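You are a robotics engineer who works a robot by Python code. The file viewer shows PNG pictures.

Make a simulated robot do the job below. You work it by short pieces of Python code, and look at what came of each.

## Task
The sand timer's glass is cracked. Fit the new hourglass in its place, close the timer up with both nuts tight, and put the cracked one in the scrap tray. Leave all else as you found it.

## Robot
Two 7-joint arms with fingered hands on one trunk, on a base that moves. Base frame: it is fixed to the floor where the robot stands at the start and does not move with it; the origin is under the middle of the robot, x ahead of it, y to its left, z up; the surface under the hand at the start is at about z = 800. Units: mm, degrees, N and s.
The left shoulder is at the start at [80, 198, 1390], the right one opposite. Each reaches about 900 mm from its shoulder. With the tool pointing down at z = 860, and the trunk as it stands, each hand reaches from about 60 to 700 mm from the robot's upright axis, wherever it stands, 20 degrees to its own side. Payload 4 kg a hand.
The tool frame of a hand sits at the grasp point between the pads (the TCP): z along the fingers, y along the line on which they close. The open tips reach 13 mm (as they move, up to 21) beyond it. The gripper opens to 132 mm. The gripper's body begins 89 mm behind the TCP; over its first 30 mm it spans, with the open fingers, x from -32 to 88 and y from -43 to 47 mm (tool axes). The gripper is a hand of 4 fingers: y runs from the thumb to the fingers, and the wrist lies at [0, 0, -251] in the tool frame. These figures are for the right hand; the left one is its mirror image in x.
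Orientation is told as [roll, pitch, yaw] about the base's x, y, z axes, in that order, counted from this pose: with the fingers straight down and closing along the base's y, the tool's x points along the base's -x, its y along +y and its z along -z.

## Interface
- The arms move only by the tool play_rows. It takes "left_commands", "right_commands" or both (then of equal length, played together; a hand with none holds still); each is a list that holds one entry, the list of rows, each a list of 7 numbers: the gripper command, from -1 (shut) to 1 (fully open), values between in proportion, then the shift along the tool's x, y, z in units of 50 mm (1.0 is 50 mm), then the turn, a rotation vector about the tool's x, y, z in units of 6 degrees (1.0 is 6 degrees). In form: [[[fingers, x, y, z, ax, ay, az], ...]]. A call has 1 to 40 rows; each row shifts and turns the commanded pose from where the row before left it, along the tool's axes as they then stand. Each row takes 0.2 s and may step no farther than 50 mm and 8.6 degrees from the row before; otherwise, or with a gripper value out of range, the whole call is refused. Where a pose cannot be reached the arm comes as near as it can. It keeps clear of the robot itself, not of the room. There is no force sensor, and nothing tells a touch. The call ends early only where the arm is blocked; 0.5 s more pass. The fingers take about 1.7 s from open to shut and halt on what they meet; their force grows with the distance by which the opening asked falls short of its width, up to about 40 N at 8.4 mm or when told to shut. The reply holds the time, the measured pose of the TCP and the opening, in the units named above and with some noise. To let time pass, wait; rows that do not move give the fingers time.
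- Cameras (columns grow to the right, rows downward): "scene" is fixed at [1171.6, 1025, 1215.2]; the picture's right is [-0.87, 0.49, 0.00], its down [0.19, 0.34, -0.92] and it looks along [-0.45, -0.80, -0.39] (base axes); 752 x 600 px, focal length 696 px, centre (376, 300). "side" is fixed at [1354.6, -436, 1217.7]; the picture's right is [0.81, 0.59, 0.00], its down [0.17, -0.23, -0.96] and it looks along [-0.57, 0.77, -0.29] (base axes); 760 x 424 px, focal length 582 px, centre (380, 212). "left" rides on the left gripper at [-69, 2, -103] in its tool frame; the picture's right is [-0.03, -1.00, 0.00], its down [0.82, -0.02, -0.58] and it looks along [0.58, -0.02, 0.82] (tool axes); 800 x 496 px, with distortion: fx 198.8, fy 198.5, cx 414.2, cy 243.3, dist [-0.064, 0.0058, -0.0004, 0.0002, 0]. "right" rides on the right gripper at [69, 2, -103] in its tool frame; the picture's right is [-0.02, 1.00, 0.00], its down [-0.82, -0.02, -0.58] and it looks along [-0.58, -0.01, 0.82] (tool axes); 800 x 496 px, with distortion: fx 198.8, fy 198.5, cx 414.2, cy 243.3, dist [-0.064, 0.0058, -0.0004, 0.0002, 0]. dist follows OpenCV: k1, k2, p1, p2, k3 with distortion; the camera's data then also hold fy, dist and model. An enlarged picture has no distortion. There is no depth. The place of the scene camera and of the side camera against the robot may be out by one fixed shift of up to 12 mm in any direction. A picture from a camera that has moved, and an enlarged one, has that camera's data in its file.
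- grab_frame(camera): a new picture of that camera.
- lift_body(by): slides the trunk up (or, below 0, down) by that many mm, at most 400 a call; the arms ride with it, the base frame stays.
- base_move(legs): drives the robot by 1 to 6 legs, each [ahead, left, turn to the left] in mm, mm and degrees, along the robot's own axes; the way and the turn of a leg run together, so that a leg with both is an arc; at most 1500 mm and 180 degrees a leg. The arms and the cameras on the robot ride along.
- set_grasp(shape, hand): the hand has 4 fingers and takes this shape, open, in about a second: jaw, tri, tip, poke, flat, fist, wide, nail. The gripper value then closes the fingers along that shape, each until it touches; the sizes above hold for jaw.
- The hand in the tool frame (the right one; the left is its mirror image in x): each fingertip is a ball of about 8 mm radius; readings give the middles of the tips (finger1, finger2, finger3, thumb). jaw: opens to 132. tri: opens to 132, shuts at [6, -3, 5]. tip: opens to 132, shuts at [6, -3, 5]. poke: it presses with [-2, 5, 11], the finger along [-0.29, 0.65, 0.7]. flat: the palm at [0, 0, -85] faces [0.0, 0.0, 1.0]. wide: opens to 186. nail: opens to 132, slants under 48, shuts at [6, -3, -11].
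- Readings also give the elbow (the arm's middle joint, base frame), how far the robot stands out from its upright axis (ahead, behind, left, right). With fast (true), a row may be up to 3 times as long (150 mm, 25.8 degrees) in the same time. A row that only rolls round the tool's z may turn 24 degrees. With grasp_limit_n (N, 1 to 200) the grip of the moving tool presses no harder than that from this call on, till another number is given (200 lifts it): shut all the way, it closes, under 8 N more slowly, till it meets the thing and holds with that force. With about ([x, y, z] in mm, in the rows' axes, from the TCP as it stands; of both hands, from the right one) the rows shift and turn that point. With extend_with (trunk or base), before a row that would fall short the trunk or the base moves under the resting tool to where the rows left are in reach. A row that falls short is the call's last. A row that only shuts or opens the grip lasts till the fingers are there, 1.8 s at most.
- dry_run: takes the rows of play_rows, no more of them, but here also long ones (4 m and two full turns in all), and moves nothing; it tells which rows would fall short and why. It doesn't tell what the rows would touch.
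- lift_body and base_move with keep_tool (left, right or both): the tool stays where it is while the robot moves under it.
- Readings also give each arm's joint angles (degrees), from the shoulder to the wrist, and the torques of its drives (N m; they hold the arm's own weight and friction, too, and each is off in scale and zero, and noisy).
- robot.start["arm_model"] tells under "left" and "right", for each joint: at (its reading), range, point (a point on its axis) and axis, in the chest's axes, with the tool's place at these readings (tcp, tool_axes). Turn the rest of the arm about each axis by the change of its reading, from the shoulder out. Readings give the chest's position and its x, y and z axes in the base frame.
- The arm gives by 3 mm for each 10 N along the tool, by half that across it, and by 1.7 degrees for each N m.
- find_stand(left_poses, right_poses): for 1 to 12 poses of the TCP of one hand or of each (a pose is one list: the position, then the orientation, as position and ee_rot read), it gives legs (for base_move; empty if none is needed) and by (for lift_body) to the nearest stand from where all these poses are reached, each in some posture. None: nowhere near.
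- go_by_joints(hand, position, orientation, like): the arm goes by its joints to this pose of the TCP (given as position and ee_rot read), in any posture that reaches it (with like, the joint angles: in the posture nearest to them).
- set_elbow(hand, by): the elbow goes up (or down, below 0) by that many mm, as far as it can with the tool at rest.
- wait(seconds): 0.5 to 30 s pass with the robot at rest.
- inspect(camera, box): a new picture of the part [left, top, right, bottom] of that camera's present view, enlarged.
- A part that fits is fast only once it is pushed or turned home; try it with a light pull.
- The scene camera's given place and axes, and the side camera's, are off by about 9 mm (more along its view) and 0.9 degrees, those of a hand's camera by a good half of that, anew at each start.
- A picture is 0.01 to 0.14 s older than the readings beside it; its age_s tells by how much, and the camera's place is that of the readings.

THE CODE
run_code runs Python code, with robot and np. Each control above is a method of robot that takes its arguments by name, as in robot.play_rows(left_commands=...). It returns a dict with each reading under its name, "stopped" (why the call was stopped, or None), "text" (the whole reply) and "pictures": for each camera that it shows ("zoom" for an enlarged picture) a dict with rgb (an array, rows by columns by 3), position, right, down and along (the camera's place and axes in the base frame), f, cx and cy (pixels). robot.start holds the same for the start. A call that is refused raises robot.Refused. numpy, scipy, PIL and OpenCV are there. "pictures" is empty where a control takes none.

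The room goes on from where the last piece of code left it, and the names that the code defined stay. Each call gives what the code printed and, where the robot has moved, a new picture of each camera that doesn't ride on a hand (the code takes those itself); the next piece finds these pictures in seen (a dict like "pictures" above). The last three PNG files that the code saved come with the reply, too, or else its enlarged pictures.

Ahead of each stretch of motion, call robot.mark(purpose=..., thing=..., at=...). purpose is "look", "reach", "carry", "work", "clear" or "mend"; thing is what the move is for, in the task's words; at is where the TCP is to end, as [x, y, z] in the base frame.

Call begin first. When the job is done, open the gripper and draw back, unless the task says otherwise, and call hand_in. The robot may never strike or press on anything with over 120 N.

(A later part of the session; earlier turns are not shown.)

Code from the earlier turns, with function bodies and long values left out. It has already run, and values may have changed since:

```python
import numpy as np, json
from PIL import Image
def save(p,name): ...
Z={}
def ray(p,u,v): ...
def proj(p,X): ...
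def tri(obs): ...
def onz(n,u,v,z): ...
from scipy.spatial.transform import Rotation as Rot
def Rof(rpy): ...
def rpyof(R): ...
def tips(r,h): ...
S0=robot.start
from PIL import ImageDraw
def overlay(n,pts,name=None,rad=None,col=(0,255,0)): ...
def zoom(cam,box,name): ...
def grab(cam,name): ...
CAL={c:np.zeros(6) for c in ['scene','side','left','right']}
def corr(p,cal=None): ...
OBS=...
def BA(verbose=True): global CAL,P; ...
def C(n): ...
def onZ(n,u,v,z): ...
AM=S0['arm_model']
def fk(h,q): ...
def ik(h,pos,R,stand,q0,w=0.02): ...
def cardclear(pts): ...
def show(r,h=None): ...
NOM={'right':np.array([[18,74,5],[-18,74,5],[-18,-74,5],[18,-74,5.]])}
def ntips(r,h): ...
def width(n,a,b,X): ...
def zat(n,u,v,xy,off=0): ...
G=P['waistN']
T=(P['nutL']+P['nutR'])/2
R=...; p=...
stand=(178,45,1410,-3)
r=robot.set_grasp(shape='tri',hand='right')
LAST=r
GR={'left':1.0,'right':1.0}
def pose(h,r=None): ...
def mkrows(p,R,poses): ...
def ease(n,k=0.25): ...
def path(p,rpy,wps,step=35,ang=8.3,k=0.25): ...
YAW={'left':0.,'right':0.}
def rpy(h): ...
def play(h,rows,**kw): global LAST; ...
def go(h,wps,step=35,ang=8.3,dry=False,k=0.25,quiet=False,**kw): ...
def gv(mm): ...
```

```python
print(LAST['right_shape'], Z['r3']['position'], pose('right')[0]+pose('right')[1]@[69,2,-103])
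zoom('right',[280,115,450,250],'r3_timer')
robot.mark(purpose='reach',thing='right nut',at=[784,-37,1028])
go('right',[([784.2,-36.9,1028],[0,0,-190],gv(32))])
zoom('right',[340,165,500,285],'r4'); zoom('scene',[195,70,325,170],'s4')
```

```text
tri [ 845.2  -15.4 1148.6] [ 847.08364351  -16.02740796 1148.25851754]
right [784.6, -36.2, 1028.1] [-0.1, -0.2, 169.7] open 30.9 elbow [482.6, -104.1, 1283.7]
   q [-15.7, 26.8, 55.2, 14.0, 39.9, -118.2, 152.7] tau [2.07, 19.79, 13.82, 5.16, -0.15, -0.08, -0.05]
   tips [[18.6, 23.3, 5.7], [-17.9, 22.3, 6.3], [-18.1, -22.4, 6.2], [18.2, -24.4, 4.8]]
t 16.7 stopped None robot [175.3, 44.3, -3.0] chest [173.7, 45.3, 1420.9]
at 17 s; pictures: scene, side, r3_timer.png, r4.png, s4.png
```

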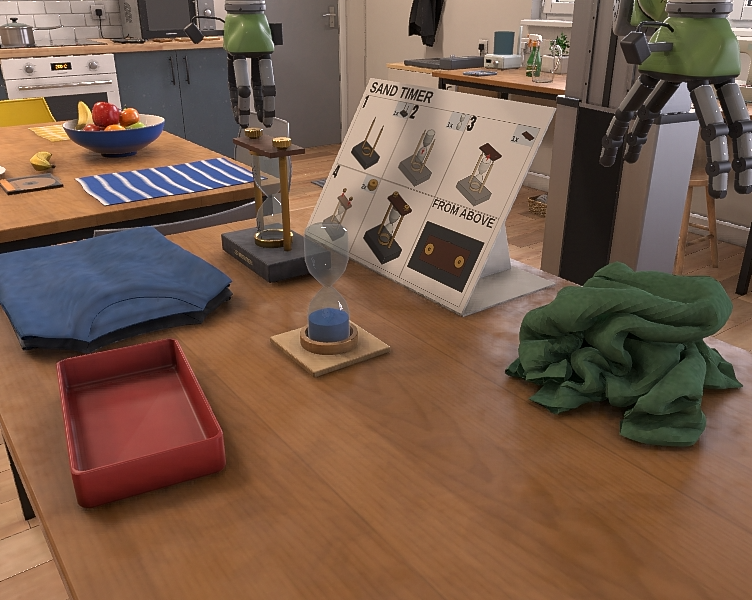

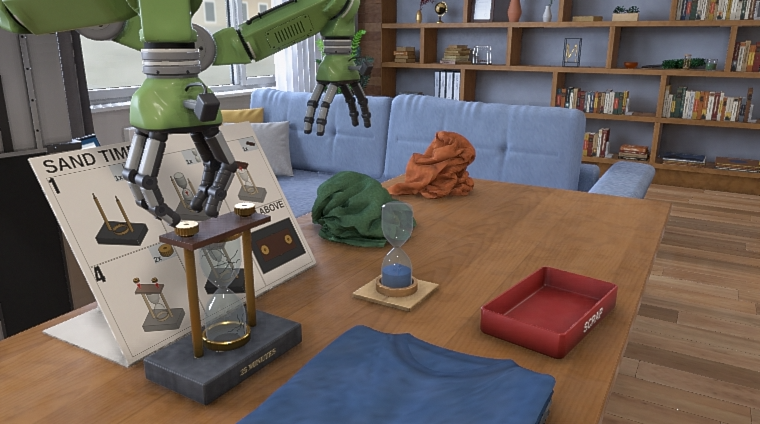

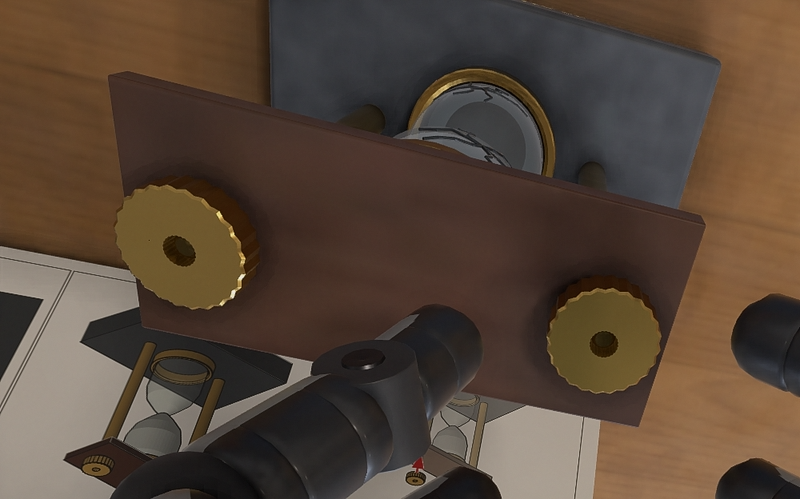

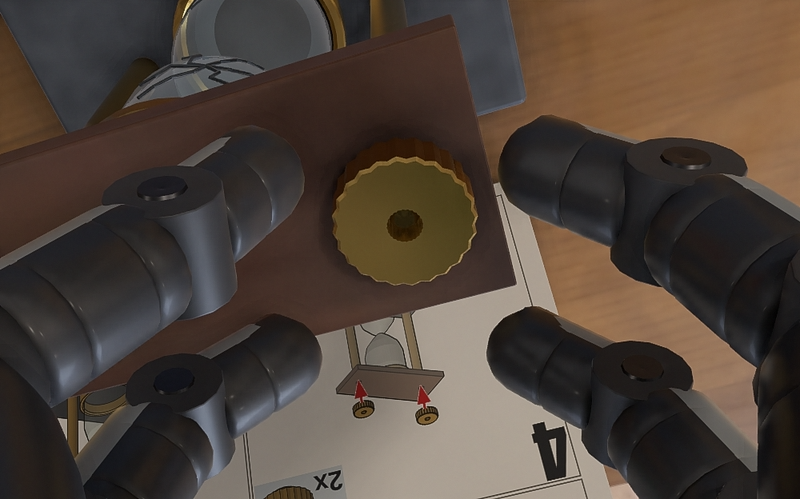

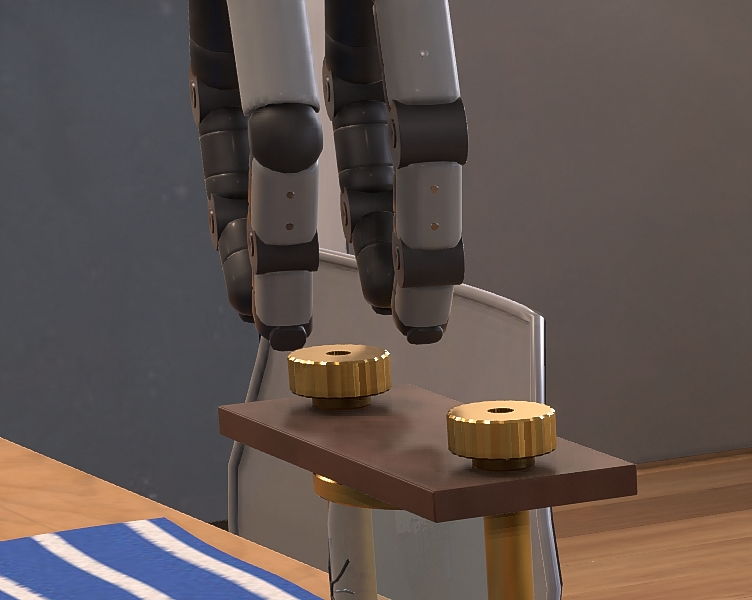

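```python
def mount_of(p,r,h):
    t,R=pose(h,r); return R.T@(p['position']-t), R.T@np.c_[p['right'],p['down'],p['along']]
m0=mount_of(Z['right0'],S0,'right'); m1=mount_of(Z['r4'],LAST,'right'); print(m0,m1,sep='\n')
ml=mount_of(Z['left0'],S0,'left'); print(ml)
Am=Rot.from_matrix([m0[1],m1[1]]).mean().as_matrix()
MOUNT={'right':(np.array([69,2,-103.]),Am),'left':(np.array([-69,2,-103.]),Rot.from_matrix(ml[1]).as_matrix())}
def intool(n):
    p=dict(Z[n]); t,A=MOUNT[p['cam']]; p['position']=t; p['right'],p['down'],p['along']=A.T; return p
def silhouette(q,X,rad,n=60):
    X=np.array(X,float); d=X-q['position']; L=np.linalg.norm(d); d/=L; a=np.cross(d,[0.3,0.5,0.1]); a/=np.linalg.norm(a); b=np.cross(d,a)
    t=np.linspace(0,2*np.pi,n)[:,None]; return proj(q,X+rad/np.sqrt(1-(rad/L)**2)*(np.cos(t)*a+np.sin(t)*b))
def circle(X,rad,n=60):
    t=np.linspace(0,2*np.pi,n); return np.array(X)+rad*np.c_[np.cos(t),np.sin(t),0*t]
def draw(n,curves,name,col=(0,255,0)):
    im=Image.fromarray(np.asarray(Z[n]['rgb']).astype('uint8')); d=ImageDraw.Draw(im)
    for c in curves: d.line([tuple(x) for x in c],fill=col)
    im.save(name)
q=corr(intool('r4'))
for X in LAST['right_fingertips']:
    s=silhouette(q,X,8); print(X,s.min(0).round(),s.max(0).round())
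print('nut in tool',[onz(q,405,225,z) for z in (19.5,20.5,21.5)])
print('nut world',onZ('r4',405,225,1007.5),onZ('r3_timer',603,344,1007.5),onZ('r3_timer',179,251,1007.5))
draw('r4',[silhouette(q,X,8) for X in LAST['right_fingertips']],'a.png')
draw('s4',[silhouette(C('s4'),X,8) for X in tips(LAST,'right')],'b.png')
```

```text
(array([  69.67641553,    3.12129575, -104.0785503 ]), array([[-0.02684752, -0.81475468, -0.57909503],
       [ 0.99965467, -0.02102381, -0.01680825],
       [ 0.00155314, -0.5793229 ,  0.81509053]]))
(array([  67.55454766,    0.4877873 , -103.03744539]), array([[-0.02474761, -0.81755923, -0.57526963],
       [ 0.99973167, -0.02171651, -0.01202005],
       [-0.00275849, -0.57531266,  0.81783527]]))
(array([ -69.015308  ,    1.68596094, -104.61536597]), array([[-0.02784734,  0.81696722,  0.57604944],
       [-0.9996519 , -0.02151244, -0.01766075],
       [-0.00203805, -0.57635361,  0.81724997]]))
[18.6, 23.3, 5.7] [501. 116.] [604. 219.]
[-17.9, 22.3, 6.3] [483. 306.] [570. 392.]
[-18.1, -22.4, 6.2] [242. 313.] [329. 399.]
[18.2, -24.4, 4.8] [200. 129.] [302. 232.]
nut in tool [array([ 1.6,  0.4, 19.5]), array([ 1. ,  0.4, 20.5]), array([ 0.5,  0.5, 21.5])]
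nut world [ 784.5  -35.4 1007.5] [ 782.2  -35.7 1007.5] [ 773.7   59.2 1007.5]
at 17 s; pictures: a.png, b.png
```

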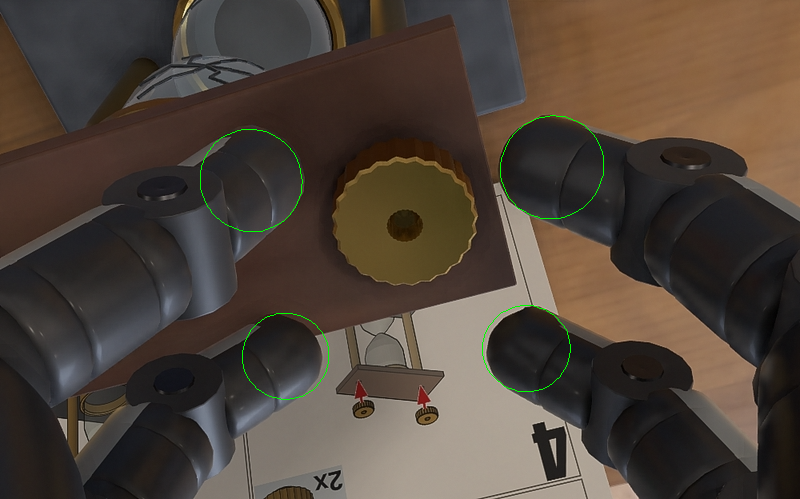

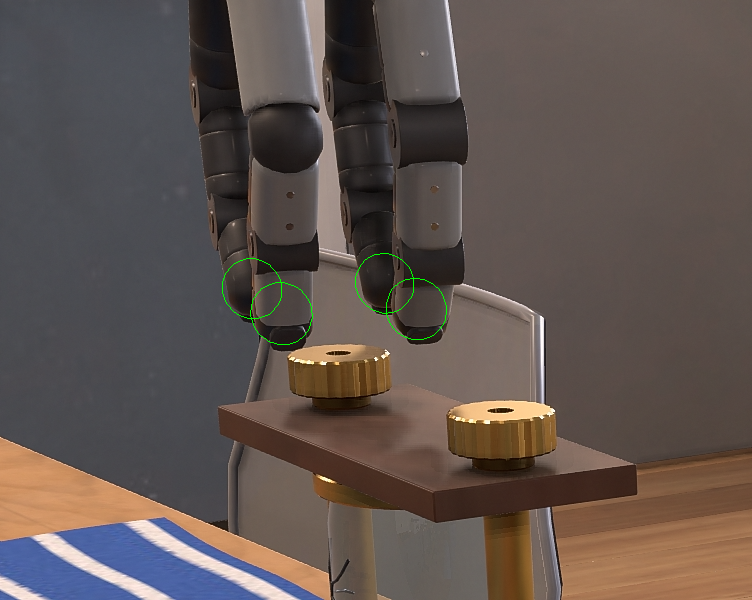

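```python
robot.mark(purpose='reach',thing='right nut',at=[785,-37,1010])
go('right',[([785.3,-37.0,1010],[0,0,-200],gv(32))],step=10)
zoom('right',[340,165,500,285],'r5'); zoom('scene',[195,80,325,180],'s5'); zoom('side',[130,180,257,251],'d5')
```

```text
right [785.6, -37.9, 1011.4] [0.0, 0.2, 160.1] open 31.1 elbow [483.0, -105.1, 1275.0]
   q [-15.5, 26.9, 53.3, 14.1, 38.3, -115.4, 160.8] tau [0.91, 19.54, 13.42, 4.36, -0.28, -0.02, -0.1]
   tips [[17.1, 23.8, 4.6], [-18.4, 24.1, 5.4], [-17.8, -24.5, 4.9], [18.2, -24.4, 4.8]]
t 17.5 stopped None robot [175.3, 44.3, -3.0] chest [174.7, 44.7, 1419.5]
at 18 s; pictures: scene, side, r5.png, s5.png, d5.png
```

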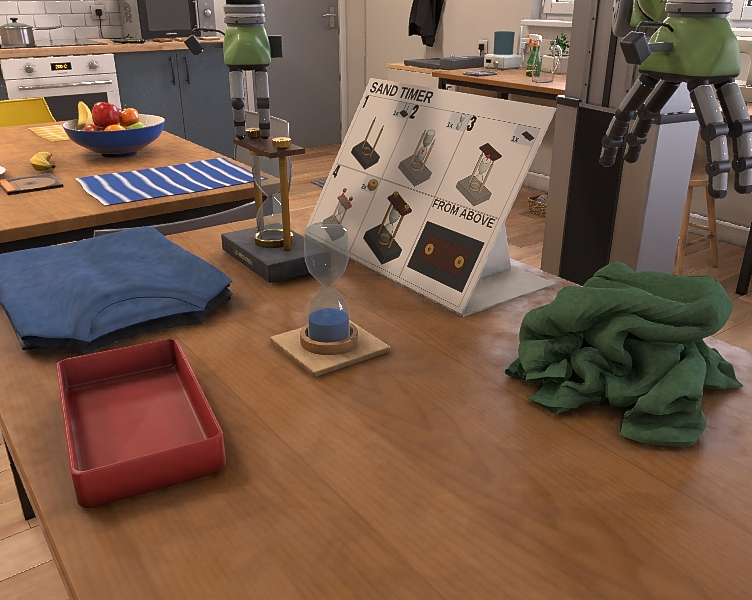

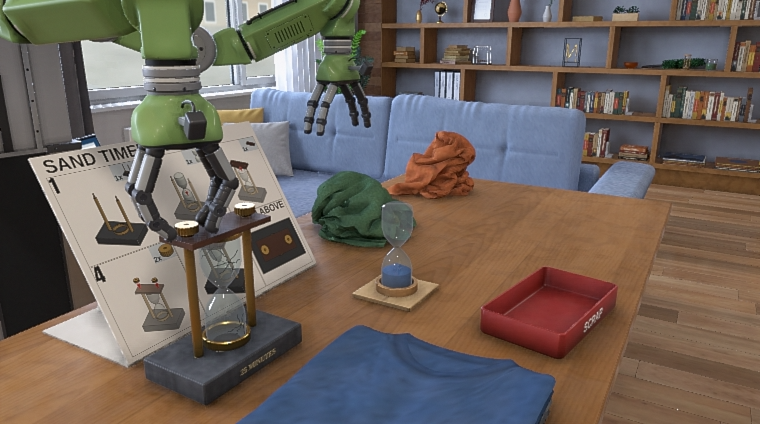

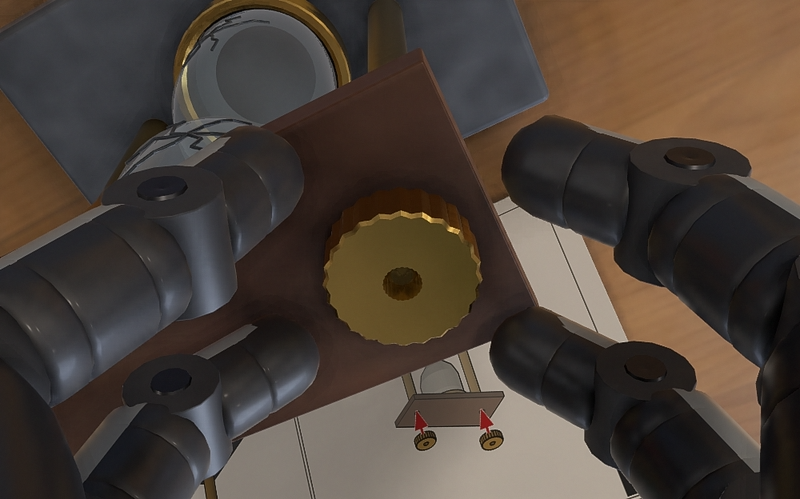

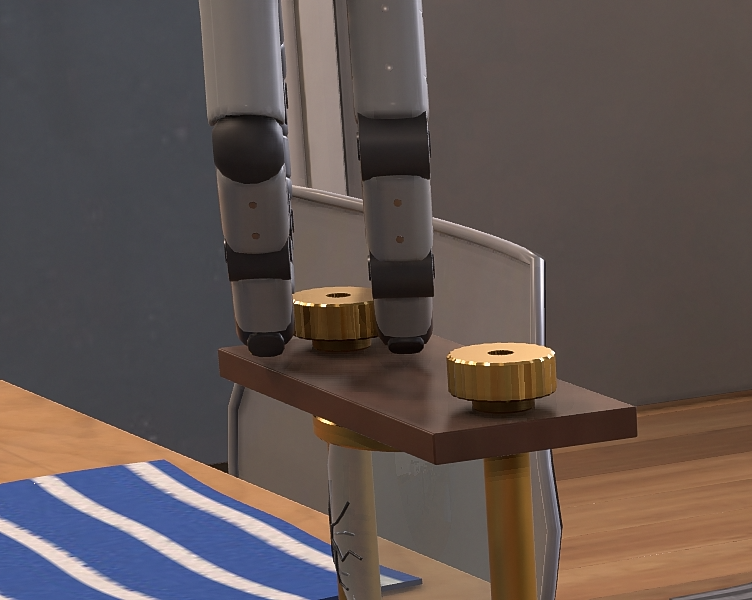

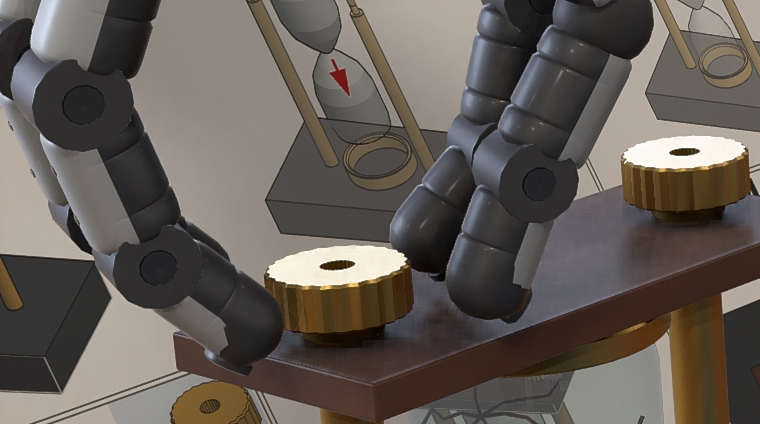

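```python
q=corr(intool('r5'))
print('nut in tool',[onz(q,402,284,z) for z in (2,3,4)])
for z in (2,3,4):
    X=onz(q,402,284,z); c=proj(q,circle(X,13.8)); print(z,c.min(0).round(),c.max(0).round())
print('near right ball',onz(C('d5'),484,283,1005.),onz(C('d5'),484,283,1006.), tri([(C('d5'),484,283),(C('s5'),263,318)]))
print(tips(LAST,'right').round(1))
print('nut',tri([(C('d5'),337,265),(C('s5'),338,295)]))
draw('d5',[silhouette(C('d5'),X,8) for X in tips(LAST,'right')],'a.png')
```

```text
nut in tool [array([-0.1, -0.7,  2. ]), array([-0.8, -0.7,  3. ]), array([-1.4, -0.7,  4. ])]
2 [320. 211.] [484. 349.]
3 [321. 212.] [483. 349.]
4 [322. 212.] [482. 348.]
near right ball [ 809.9  -21.8 1005. ] [ 812.4  -23.7 1006. ] (array([ 811. ,  -22.7, 1005.9]), [0.4, 0.4])
[[ 793.6  -66.1 1006.9]
 [ 760.1  -54.3 1005.9]
 [ 777.2   -8.8 1006.4]
 [ 811.   -21.2 1006.7]]
nut (array([ 784.4,  -37. , 1007.6]), [0.0, 0.0])
at 18 s; pictures: a.png
```

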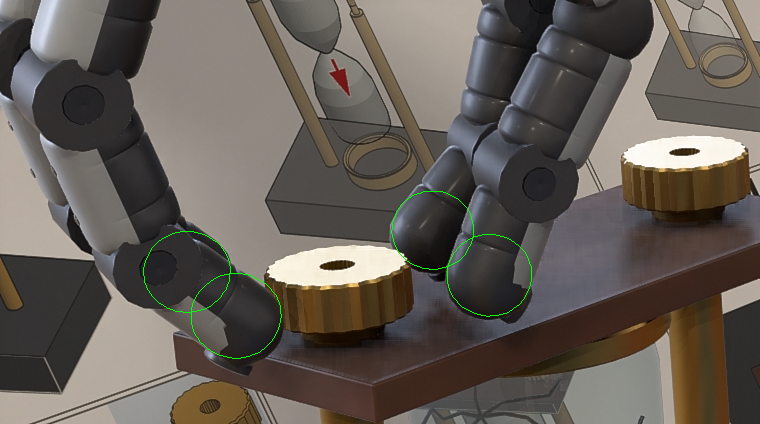

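```python
robot.mark(purpose='reach',thing='right nut',at=[784.5,-37,1010])
r=play('right',[[gv(24),-1.1/50,-0.6/50,1.0/50,0,0,0],[-1,0,0,0,0,0,0],[-1,0,0,0,0,0,0]],grasp_limit_n=25); show(r,'right')
def look3(tag):
    zoom('right',[340,165,500,285],'r'+tag); zoom('scene',[195,80,325,180],'s'+tag); zoom('side',[130,180,290,269],'d'+tag)
look3('6')
```

```text
right [784.6, -36.2, 1008.3] [0.1, 0.1, 160.1] open 0.1 elbow [480.7, -106.0, 1275.7]
   q [-15.7, 26.5, 53.5, 14.2, 38.2, -115.3, 160.8] tau [-0.44, 20.38, 14.4, 4.39, 0.36, 0.4, 0.01]
   tips [[18.3, 5.5, 5.1], [-18.7, 5.5, 5.2], [-18.1, -5.3, 5.6], [19.1, -2.1, 3.5]]
t 19.8 stopped None robot [175.3, 44.2, -3.0] chest [174.9, 44.2, 1419.5]
at 20 s; pictures: scene, side, r6.png, s6.png, d6.png
```

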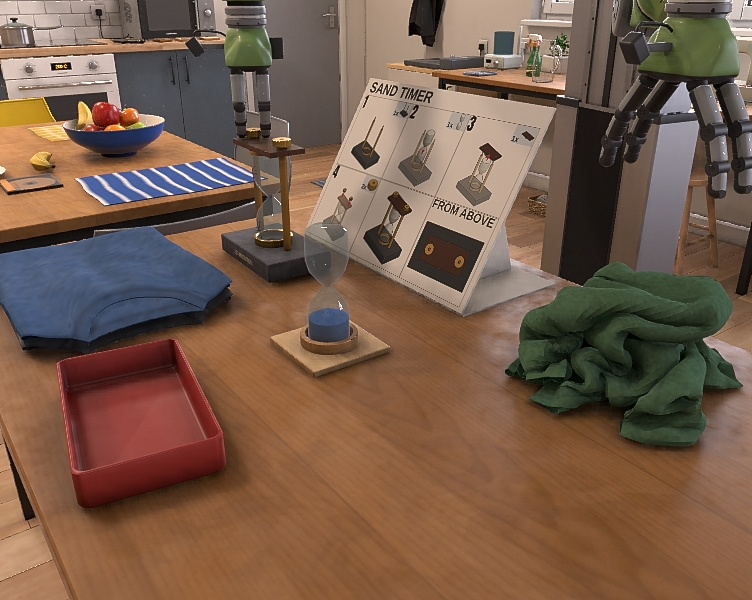

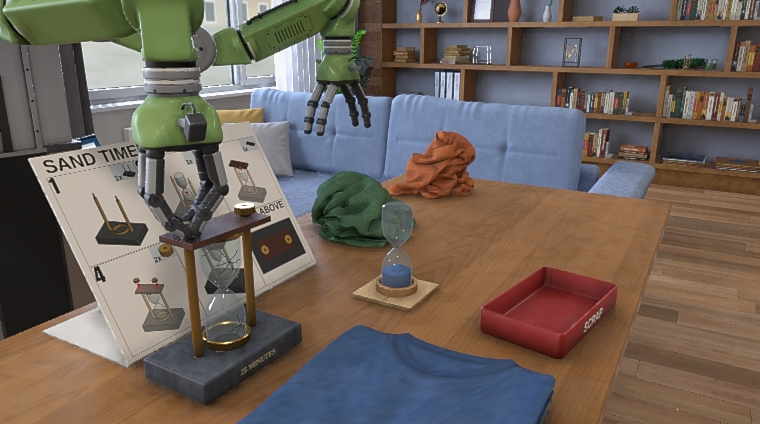

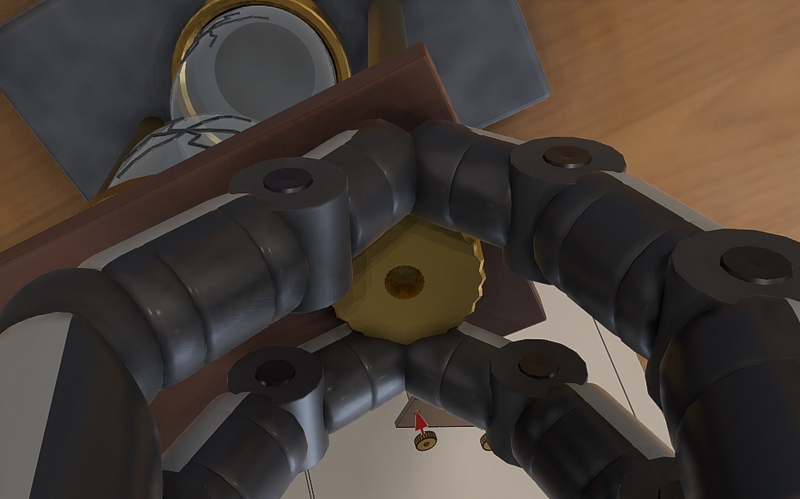

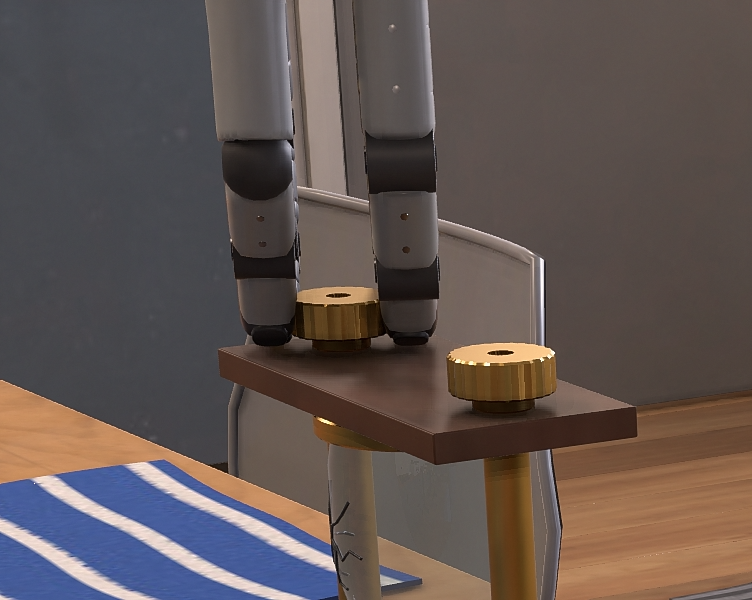

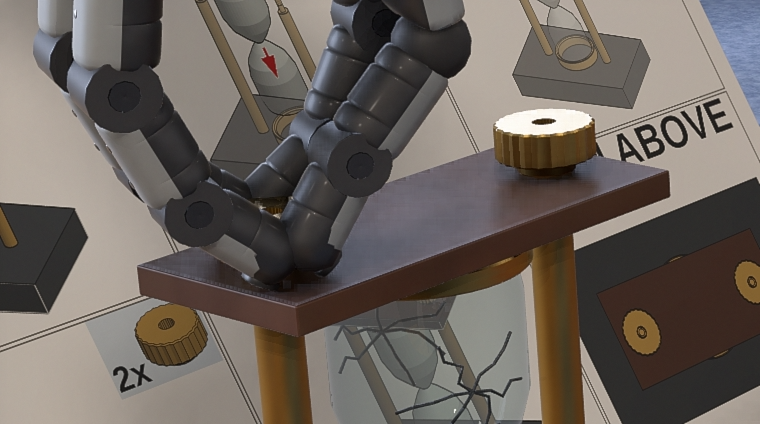

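```python
robot.mark(purpose='work',thing='right nut',at=[784.5,-37,1010])
r=play('right',[[-1,0,0,0,0,0,-7.5/6]]*3); YAW['right']+=22.5; show(r,'right')
look3('7')
```

```text
right [784.8, -36.3, 1008.4] [0.3, 0.2, -177.5] open 0.1 elbow [482.9, -104.8, 1271.2]
   q [-15.8, 26.5, 51.7, 17.0, 38.7, -116.6, 139.2] tau [-0.85, 20.76, 13.83, 5.28, 0.81, 0.71, -0.11]
   tips [[18.3, 5.5, 5.1], [-18.7, 5.5, 5.2], [-18.1, -5.3, 5.6], [19.0, -3.2, 3.3]]
t 20.8 stopped None robot [175.3, 44.2, -3.0] chest [173.9, 43.8, 1419.9]
at 21 s; pictures: scene, side, r7.png, s7.png, d7.png
```

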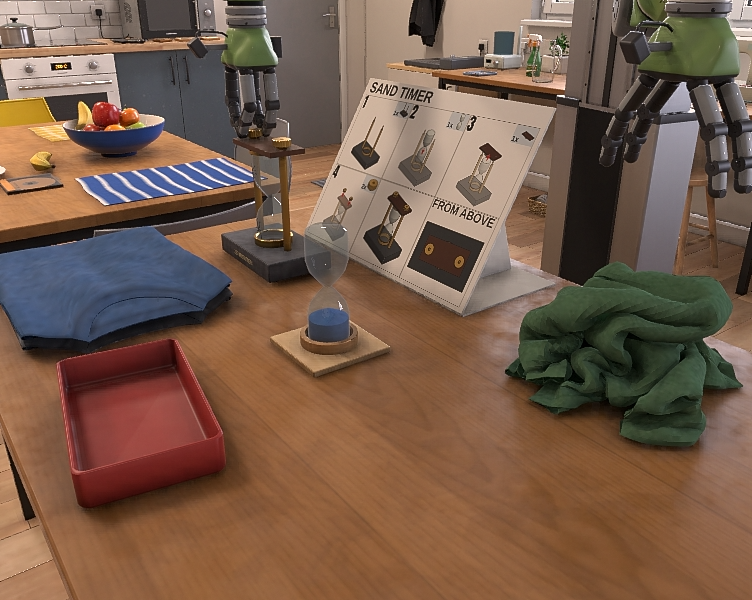

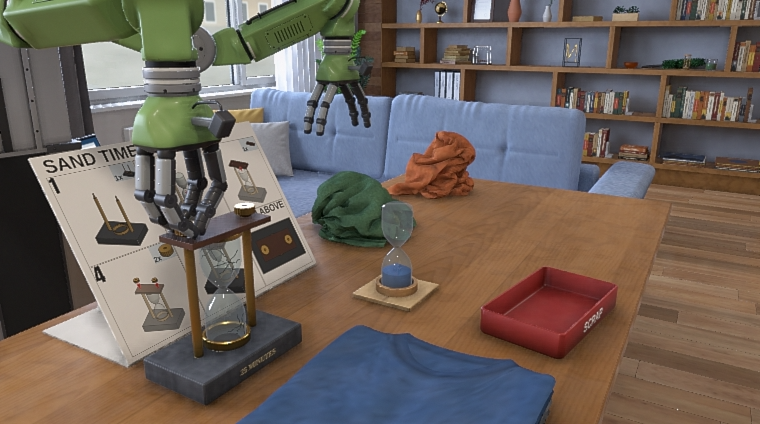

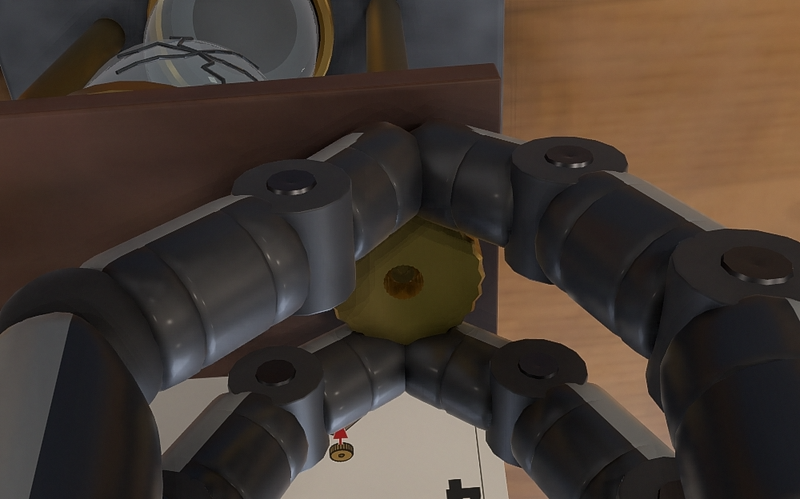

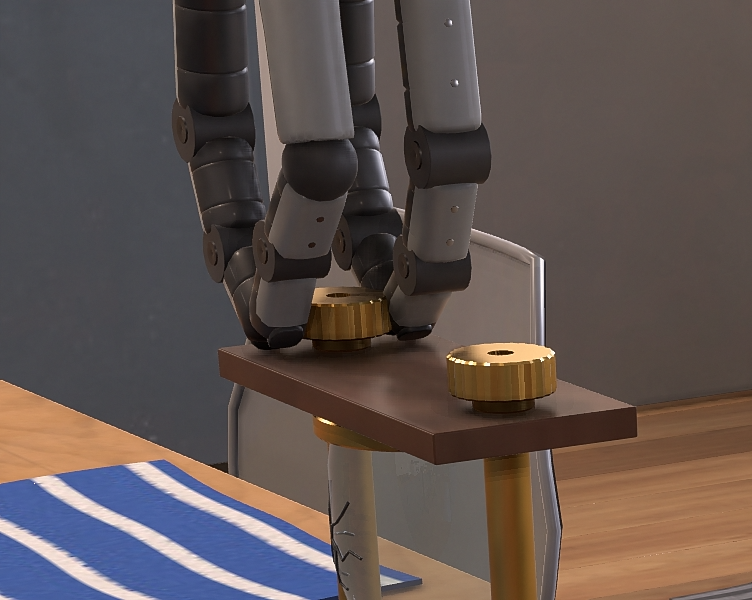

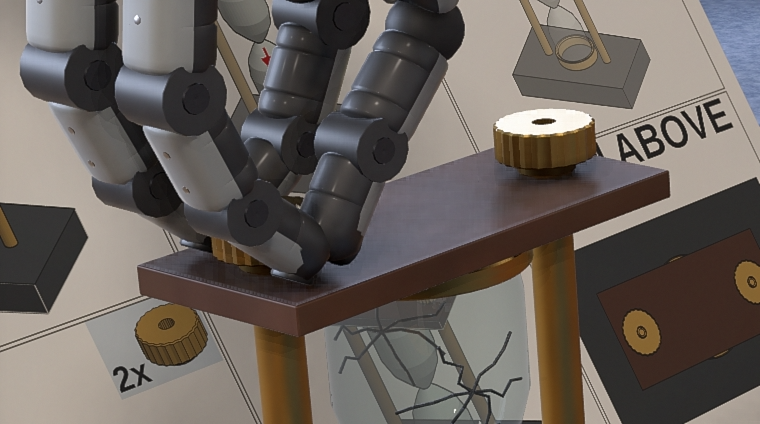

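```python
def crops(items,name,s=4):
    ims=[Image.fromarray(np.asarray(Z[n]['rgb']).astype('uint8')).crop(b) for n,b in items]
    ims=[i.resize((i.width*s,i.height*s),Image.BICUBIC) for i in ims]
    W=sum(i.width for i in ims); H=max(i.height for i in ims); o=Image.new('RGB',(W,H)); x=0
    for i in ims: o.paste(i,(x,0)); x+=i.width
    o.save(name)
crops([('r6',(320,200,500,360)),('r7',(320,200,500,360))],'a.png',4)
crops([(n,(280,275,400,365)) for n in ('s5','s6','s7')],'b.png',4)
```

```text
at 21 s; pictures: a.png, b.png
```

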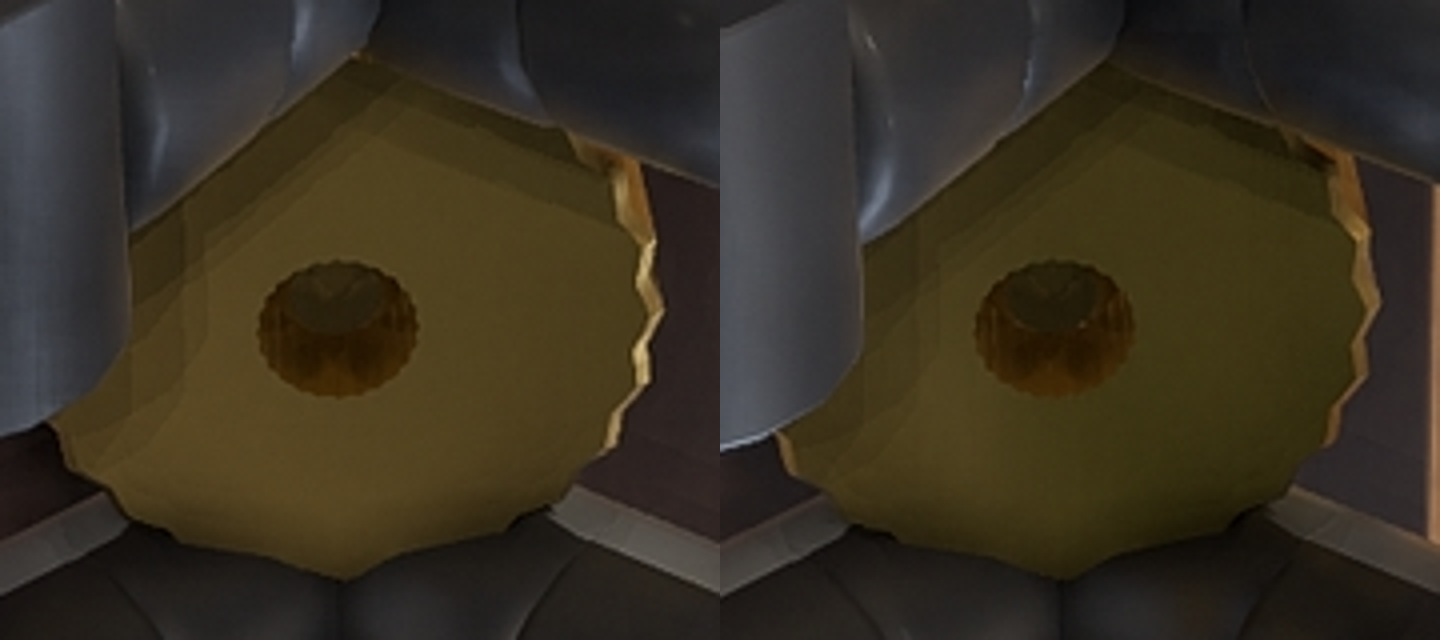

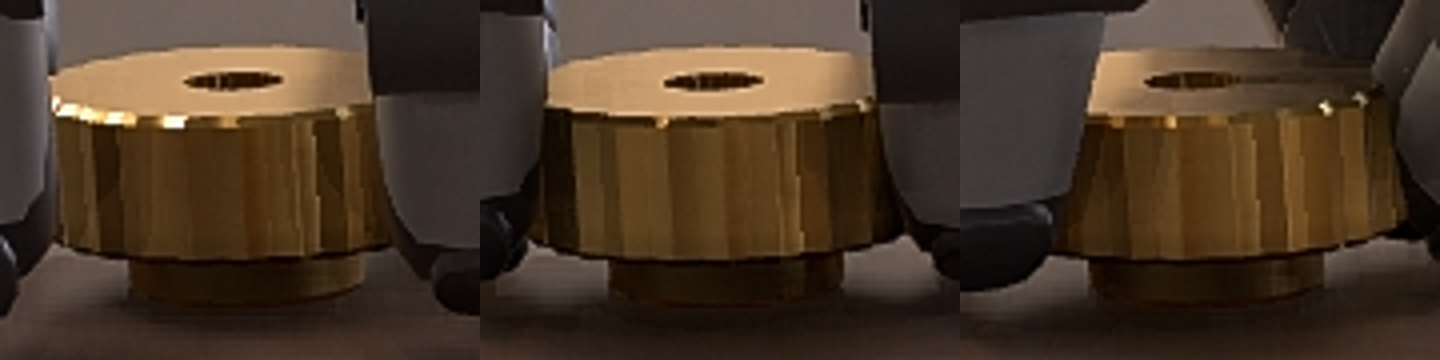

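```python
def turn(h,deg,rise=0,g=-1,per=15,**kw):
    n=int(np.ceil(abs(deg)/per))
    rows=[[g,0,0,-rise/n/50,0,0,-deg/n/6] for i in range(n)]
    if rise!=0 and abs(deg/n)>8.5: kw['fast']=True
    r=play(h,rows,**kw); YAW[h]+=deg; return r
r=turn('right',157.5,rise=0.6,per=8.4); show(r,'right')
look3('8')
```

```text
right [785.0, -35.9, 1009.0] [0.3, -0.1, -19.7] open 0.1 elbow [482.1, -100.8, 1231.3]
   q [-15.6, 28.1, 37.5, 37.0, 45.9, -128.1, -11.8] tau [-0.05, 19.58, 12.46, 3.7, 0.28, -0.5, -0.05]
   tips [[18.8, 4.7, 5.0], [-18.1, 4.1, 5.2], [-18.1, -5.3, 5.6], [19.3, -0.4, 2.4]]
t 24.9 stopped None robot [175.3, 44.3, -3.0] chest [177.3, 45.3, 1415.7]
at 25 s; pictures: scene, side, r8.png, s8.png, d8.png
```

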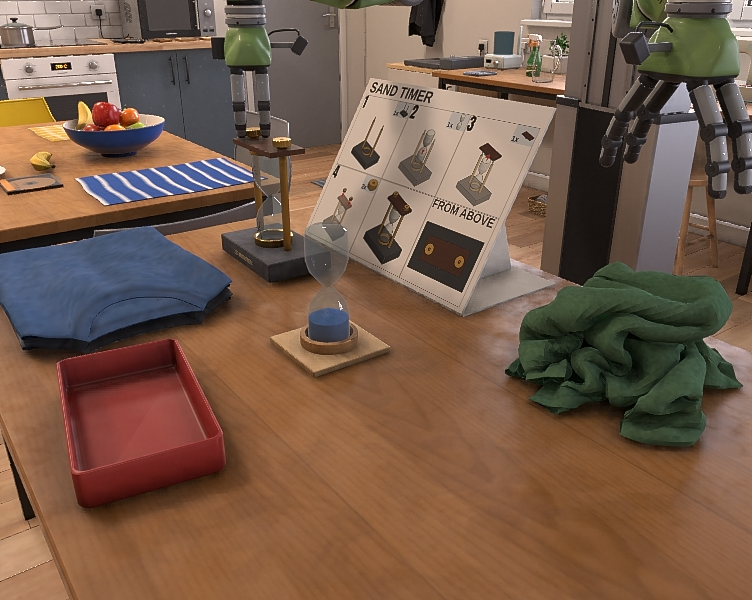

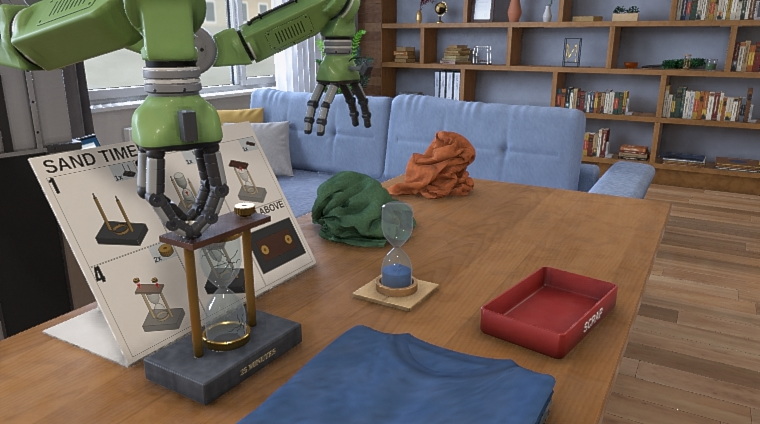

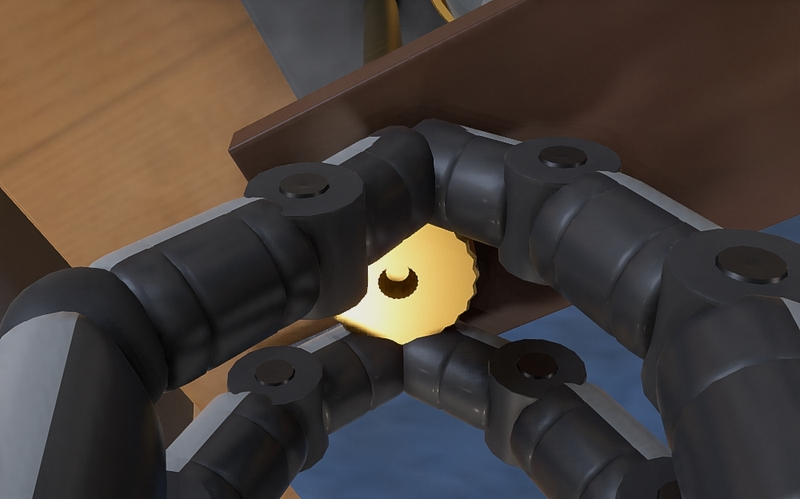

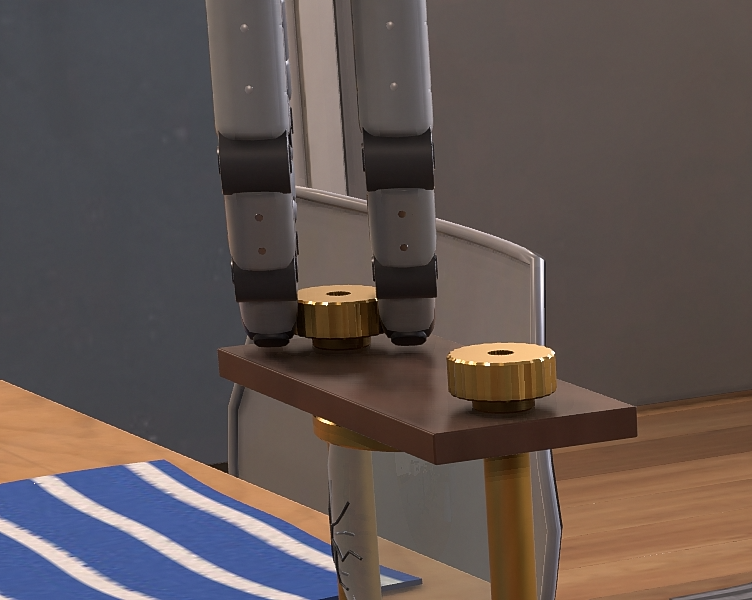

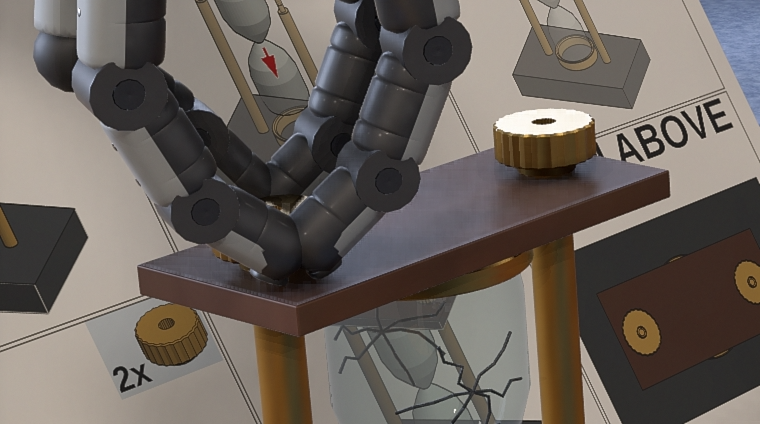

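```python
def holec(n,u,v,ru=17,rv=8):
    g=np.asarray(Z[n]['rgb']).astype(float).mean(2); u=int(round(u)); v=int(round(v))
    for it in range(3):
        w=g[v-rv+2:v+rv-1,u-ru:u+ru+1]; hi=np.percentile(w,80); lo=np.percentile(w,5); m=np.clip((hi*0.85-w)/(hi*0.85-lo*1.2),0,1)
        yy,xx=np.mgrid[v-rv+2:v+rv-1,u-ru:u+ru+1]; cu,cv=(m*xx).sum()/m.sum(),(m*yy).sum()/m.sum(); u,v=int(round(cu)),int(round(cv))
    return round(cu,2),round(cv,2)
for n in ('s5','s6','s8'): print(n,holec(n,338,295),holec(n,502,353))
print('px/mm',C('s8')['f']/((P['nutR']-C('s8')['position'])@C('s8')['along']))
r=turn('right',150,rise=0.5,per=15); show(r,'right')
look3('9')
```

```text
s5 (np.float64(338.23), np.float64(294.77)) (np.float64(500.27), np.float64(352.21))
s6 (np.float64(337.89), np.float64(294.96)) (np.float64(500.32), np.float64(352.33))
s8 (np.float64(337.96), np.float64(293.18)) (np.float64(500.32), np.float64(352.23))
px/mm 3.6612361921026624
right [783.4, -37.5, 1009.7] [-0.1, -0.1, 130.5] open 0.1 elbow [484.5, -103.3, 1209.4]
   q [-15.6, 33.8, 21.2, 51.9, 50.9, -135.6, -157.1] tau [0.33, 22.4, 13.51, 5.27, -0.1, 0.73, -0.03]
   tips [[18.3, 6.9, 6.5], [-18.1, 4.1, 5.2], [-18.1, -5.3, 5.6], [18.8, 0.3, 1.9]]
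t 27.3 stopped None robot [175.3, 44.2, -3.0] chest [174.1, 45.1, 1413.9]
at 27 s; pictures: scene, side, r9.png, s9.png, d9.png
```

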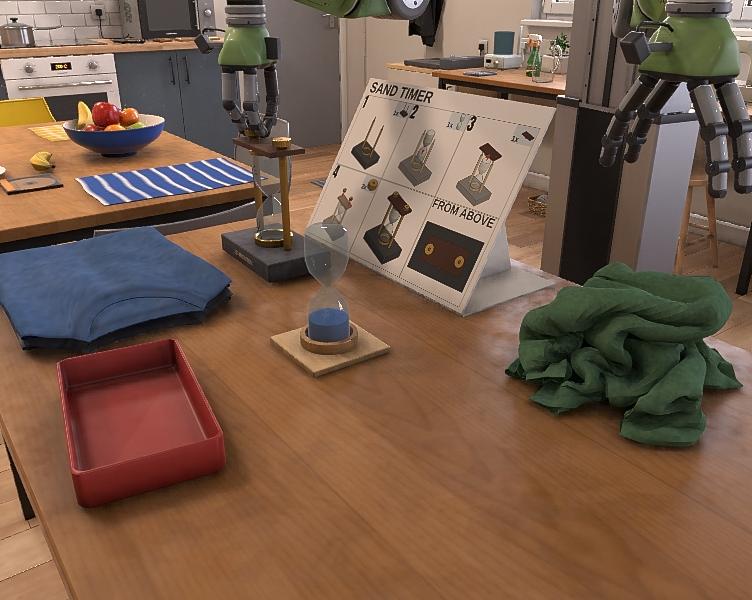

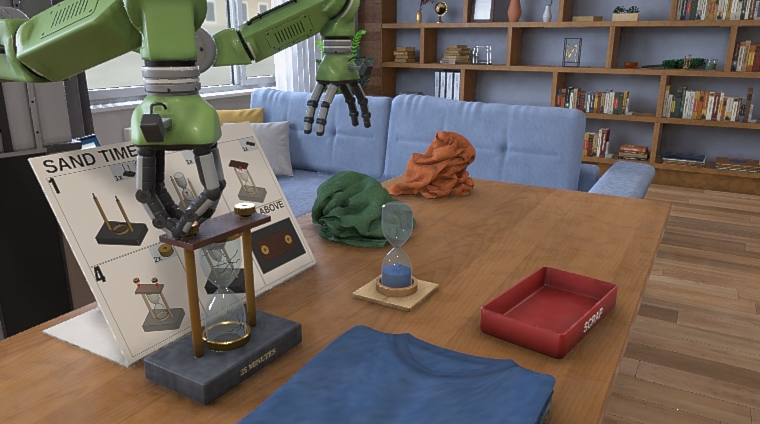

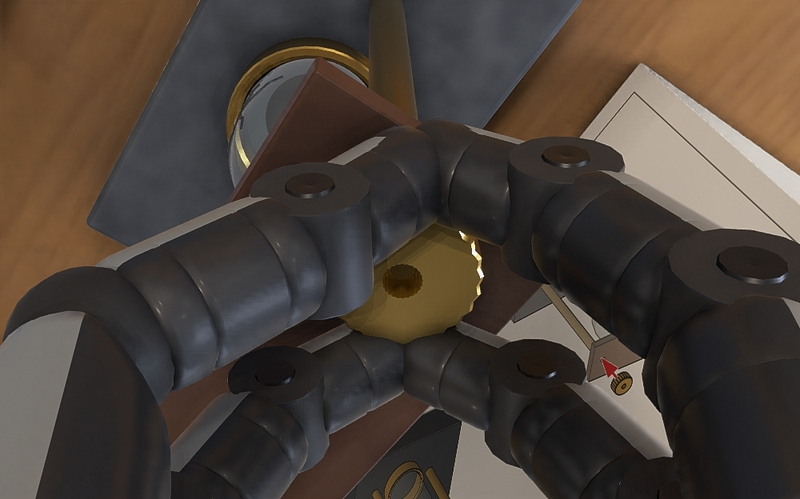

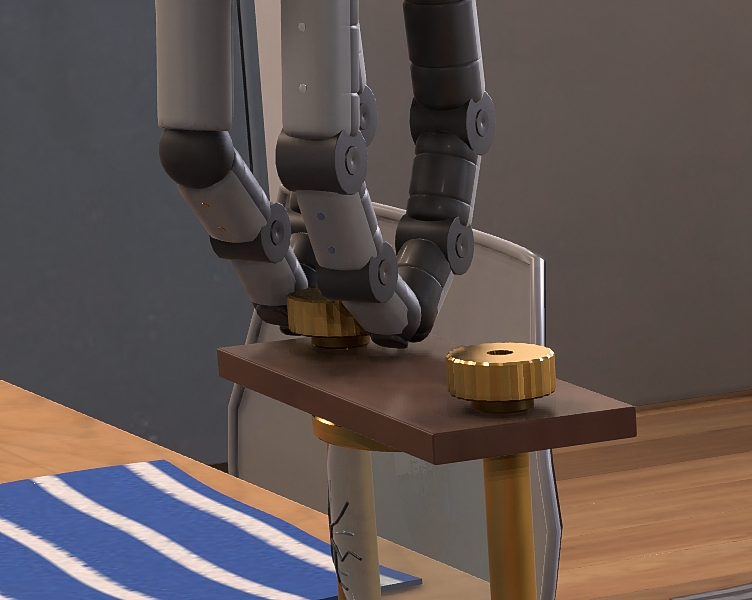

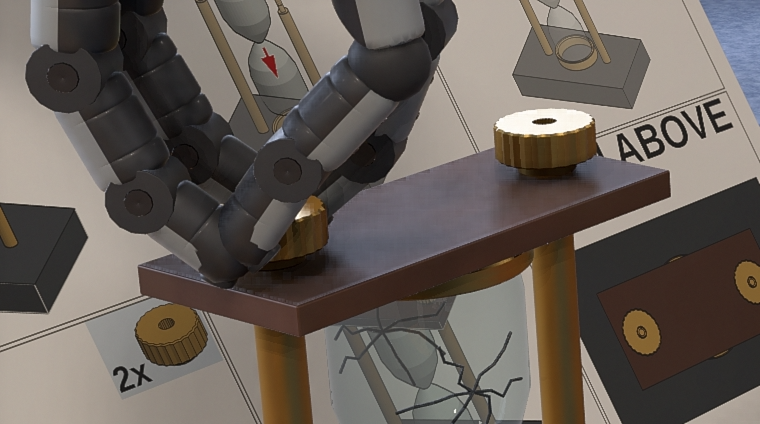

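```python
def rollrows(deg,g,dz=0,dxy=(0,0),R=None,peak=24,k=0.2):
    """yaw by deg (ccw from above), rise by dz, shift by dxy (base frame); tool pointing down"""
    n=2
    while abs(deg)*np.diff(np.r_[0,ease(n,k)]).max()>peak: n+=1
    rows=[]
    for f in np.diff(np.r_[0,ease(n,k)]):
        d=R.T@np.array([dxy[0],dxy[1],0.])*f/50
        rows.append([g,float(d[0]),float(d[1]),float(-dz*f/50),0,0,float(-deg*f/6)]); R=R@Rot.from_euler('z',-deg*f,degrees=True).as_matrix()
    return rows,R
def hold(g): return [[g,0,0,0,0,0,0]]
def stroke(back,fwd,dz_back,dz_fwd,dxy=(0,0),g=-1,op=22,peak=22,**kw):
    R=pose('right')[1]
    a,R=rollrows(back,gv(op),dz_back,dxy,R); b,R=rollrows(fwd,g,dz_fwd,(0,0),R,peak=peak)
    rows=hold(gv(op))+a+hold(gv(op))+hold(g)+b
    if len(rows)>40:
        play('right',hold(gv(op))+a+hold(gv(op))+hold(g),fast=True,**kw); r=play('right',b,fast=True,**kw)
    else: r=play('right',rows,fast=True,**kw)
    YAW['right']+=back+fwd; return r
TURNED={'R':330}
r=stroke(-320,320,0,2.0,(-0.2,-0.4),g=gv(2)); TURNED['R']+=320; show(r,'right')
look3('10')
```

```text
right [783.8, -35.7, 1010.7] [-0.2, -0.2, 130.4] open 0.1 elbow [486.3, -100.8, 1201.5]
   q [-15.6, 32.9, 24.5, 50.7, 52.5, -137.8, -155.5] tau [-0.5, 22.38, 16.02, 5.48, 0.32, 0.44, -0.02]
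   tips [[17.2, 7.0, 5.2], [-17.0, 2.6, 4.8], [-18.4, -6.5, 3.9], [19.4, -3.3, 4.1]]
t 36.3 stopped None robot [175.3, 44.2, -3.0] chest [175.1, 45.9, 1404.4]
at 36 s; pictures: scene, side, r10.png, s10.png, d10.png
```

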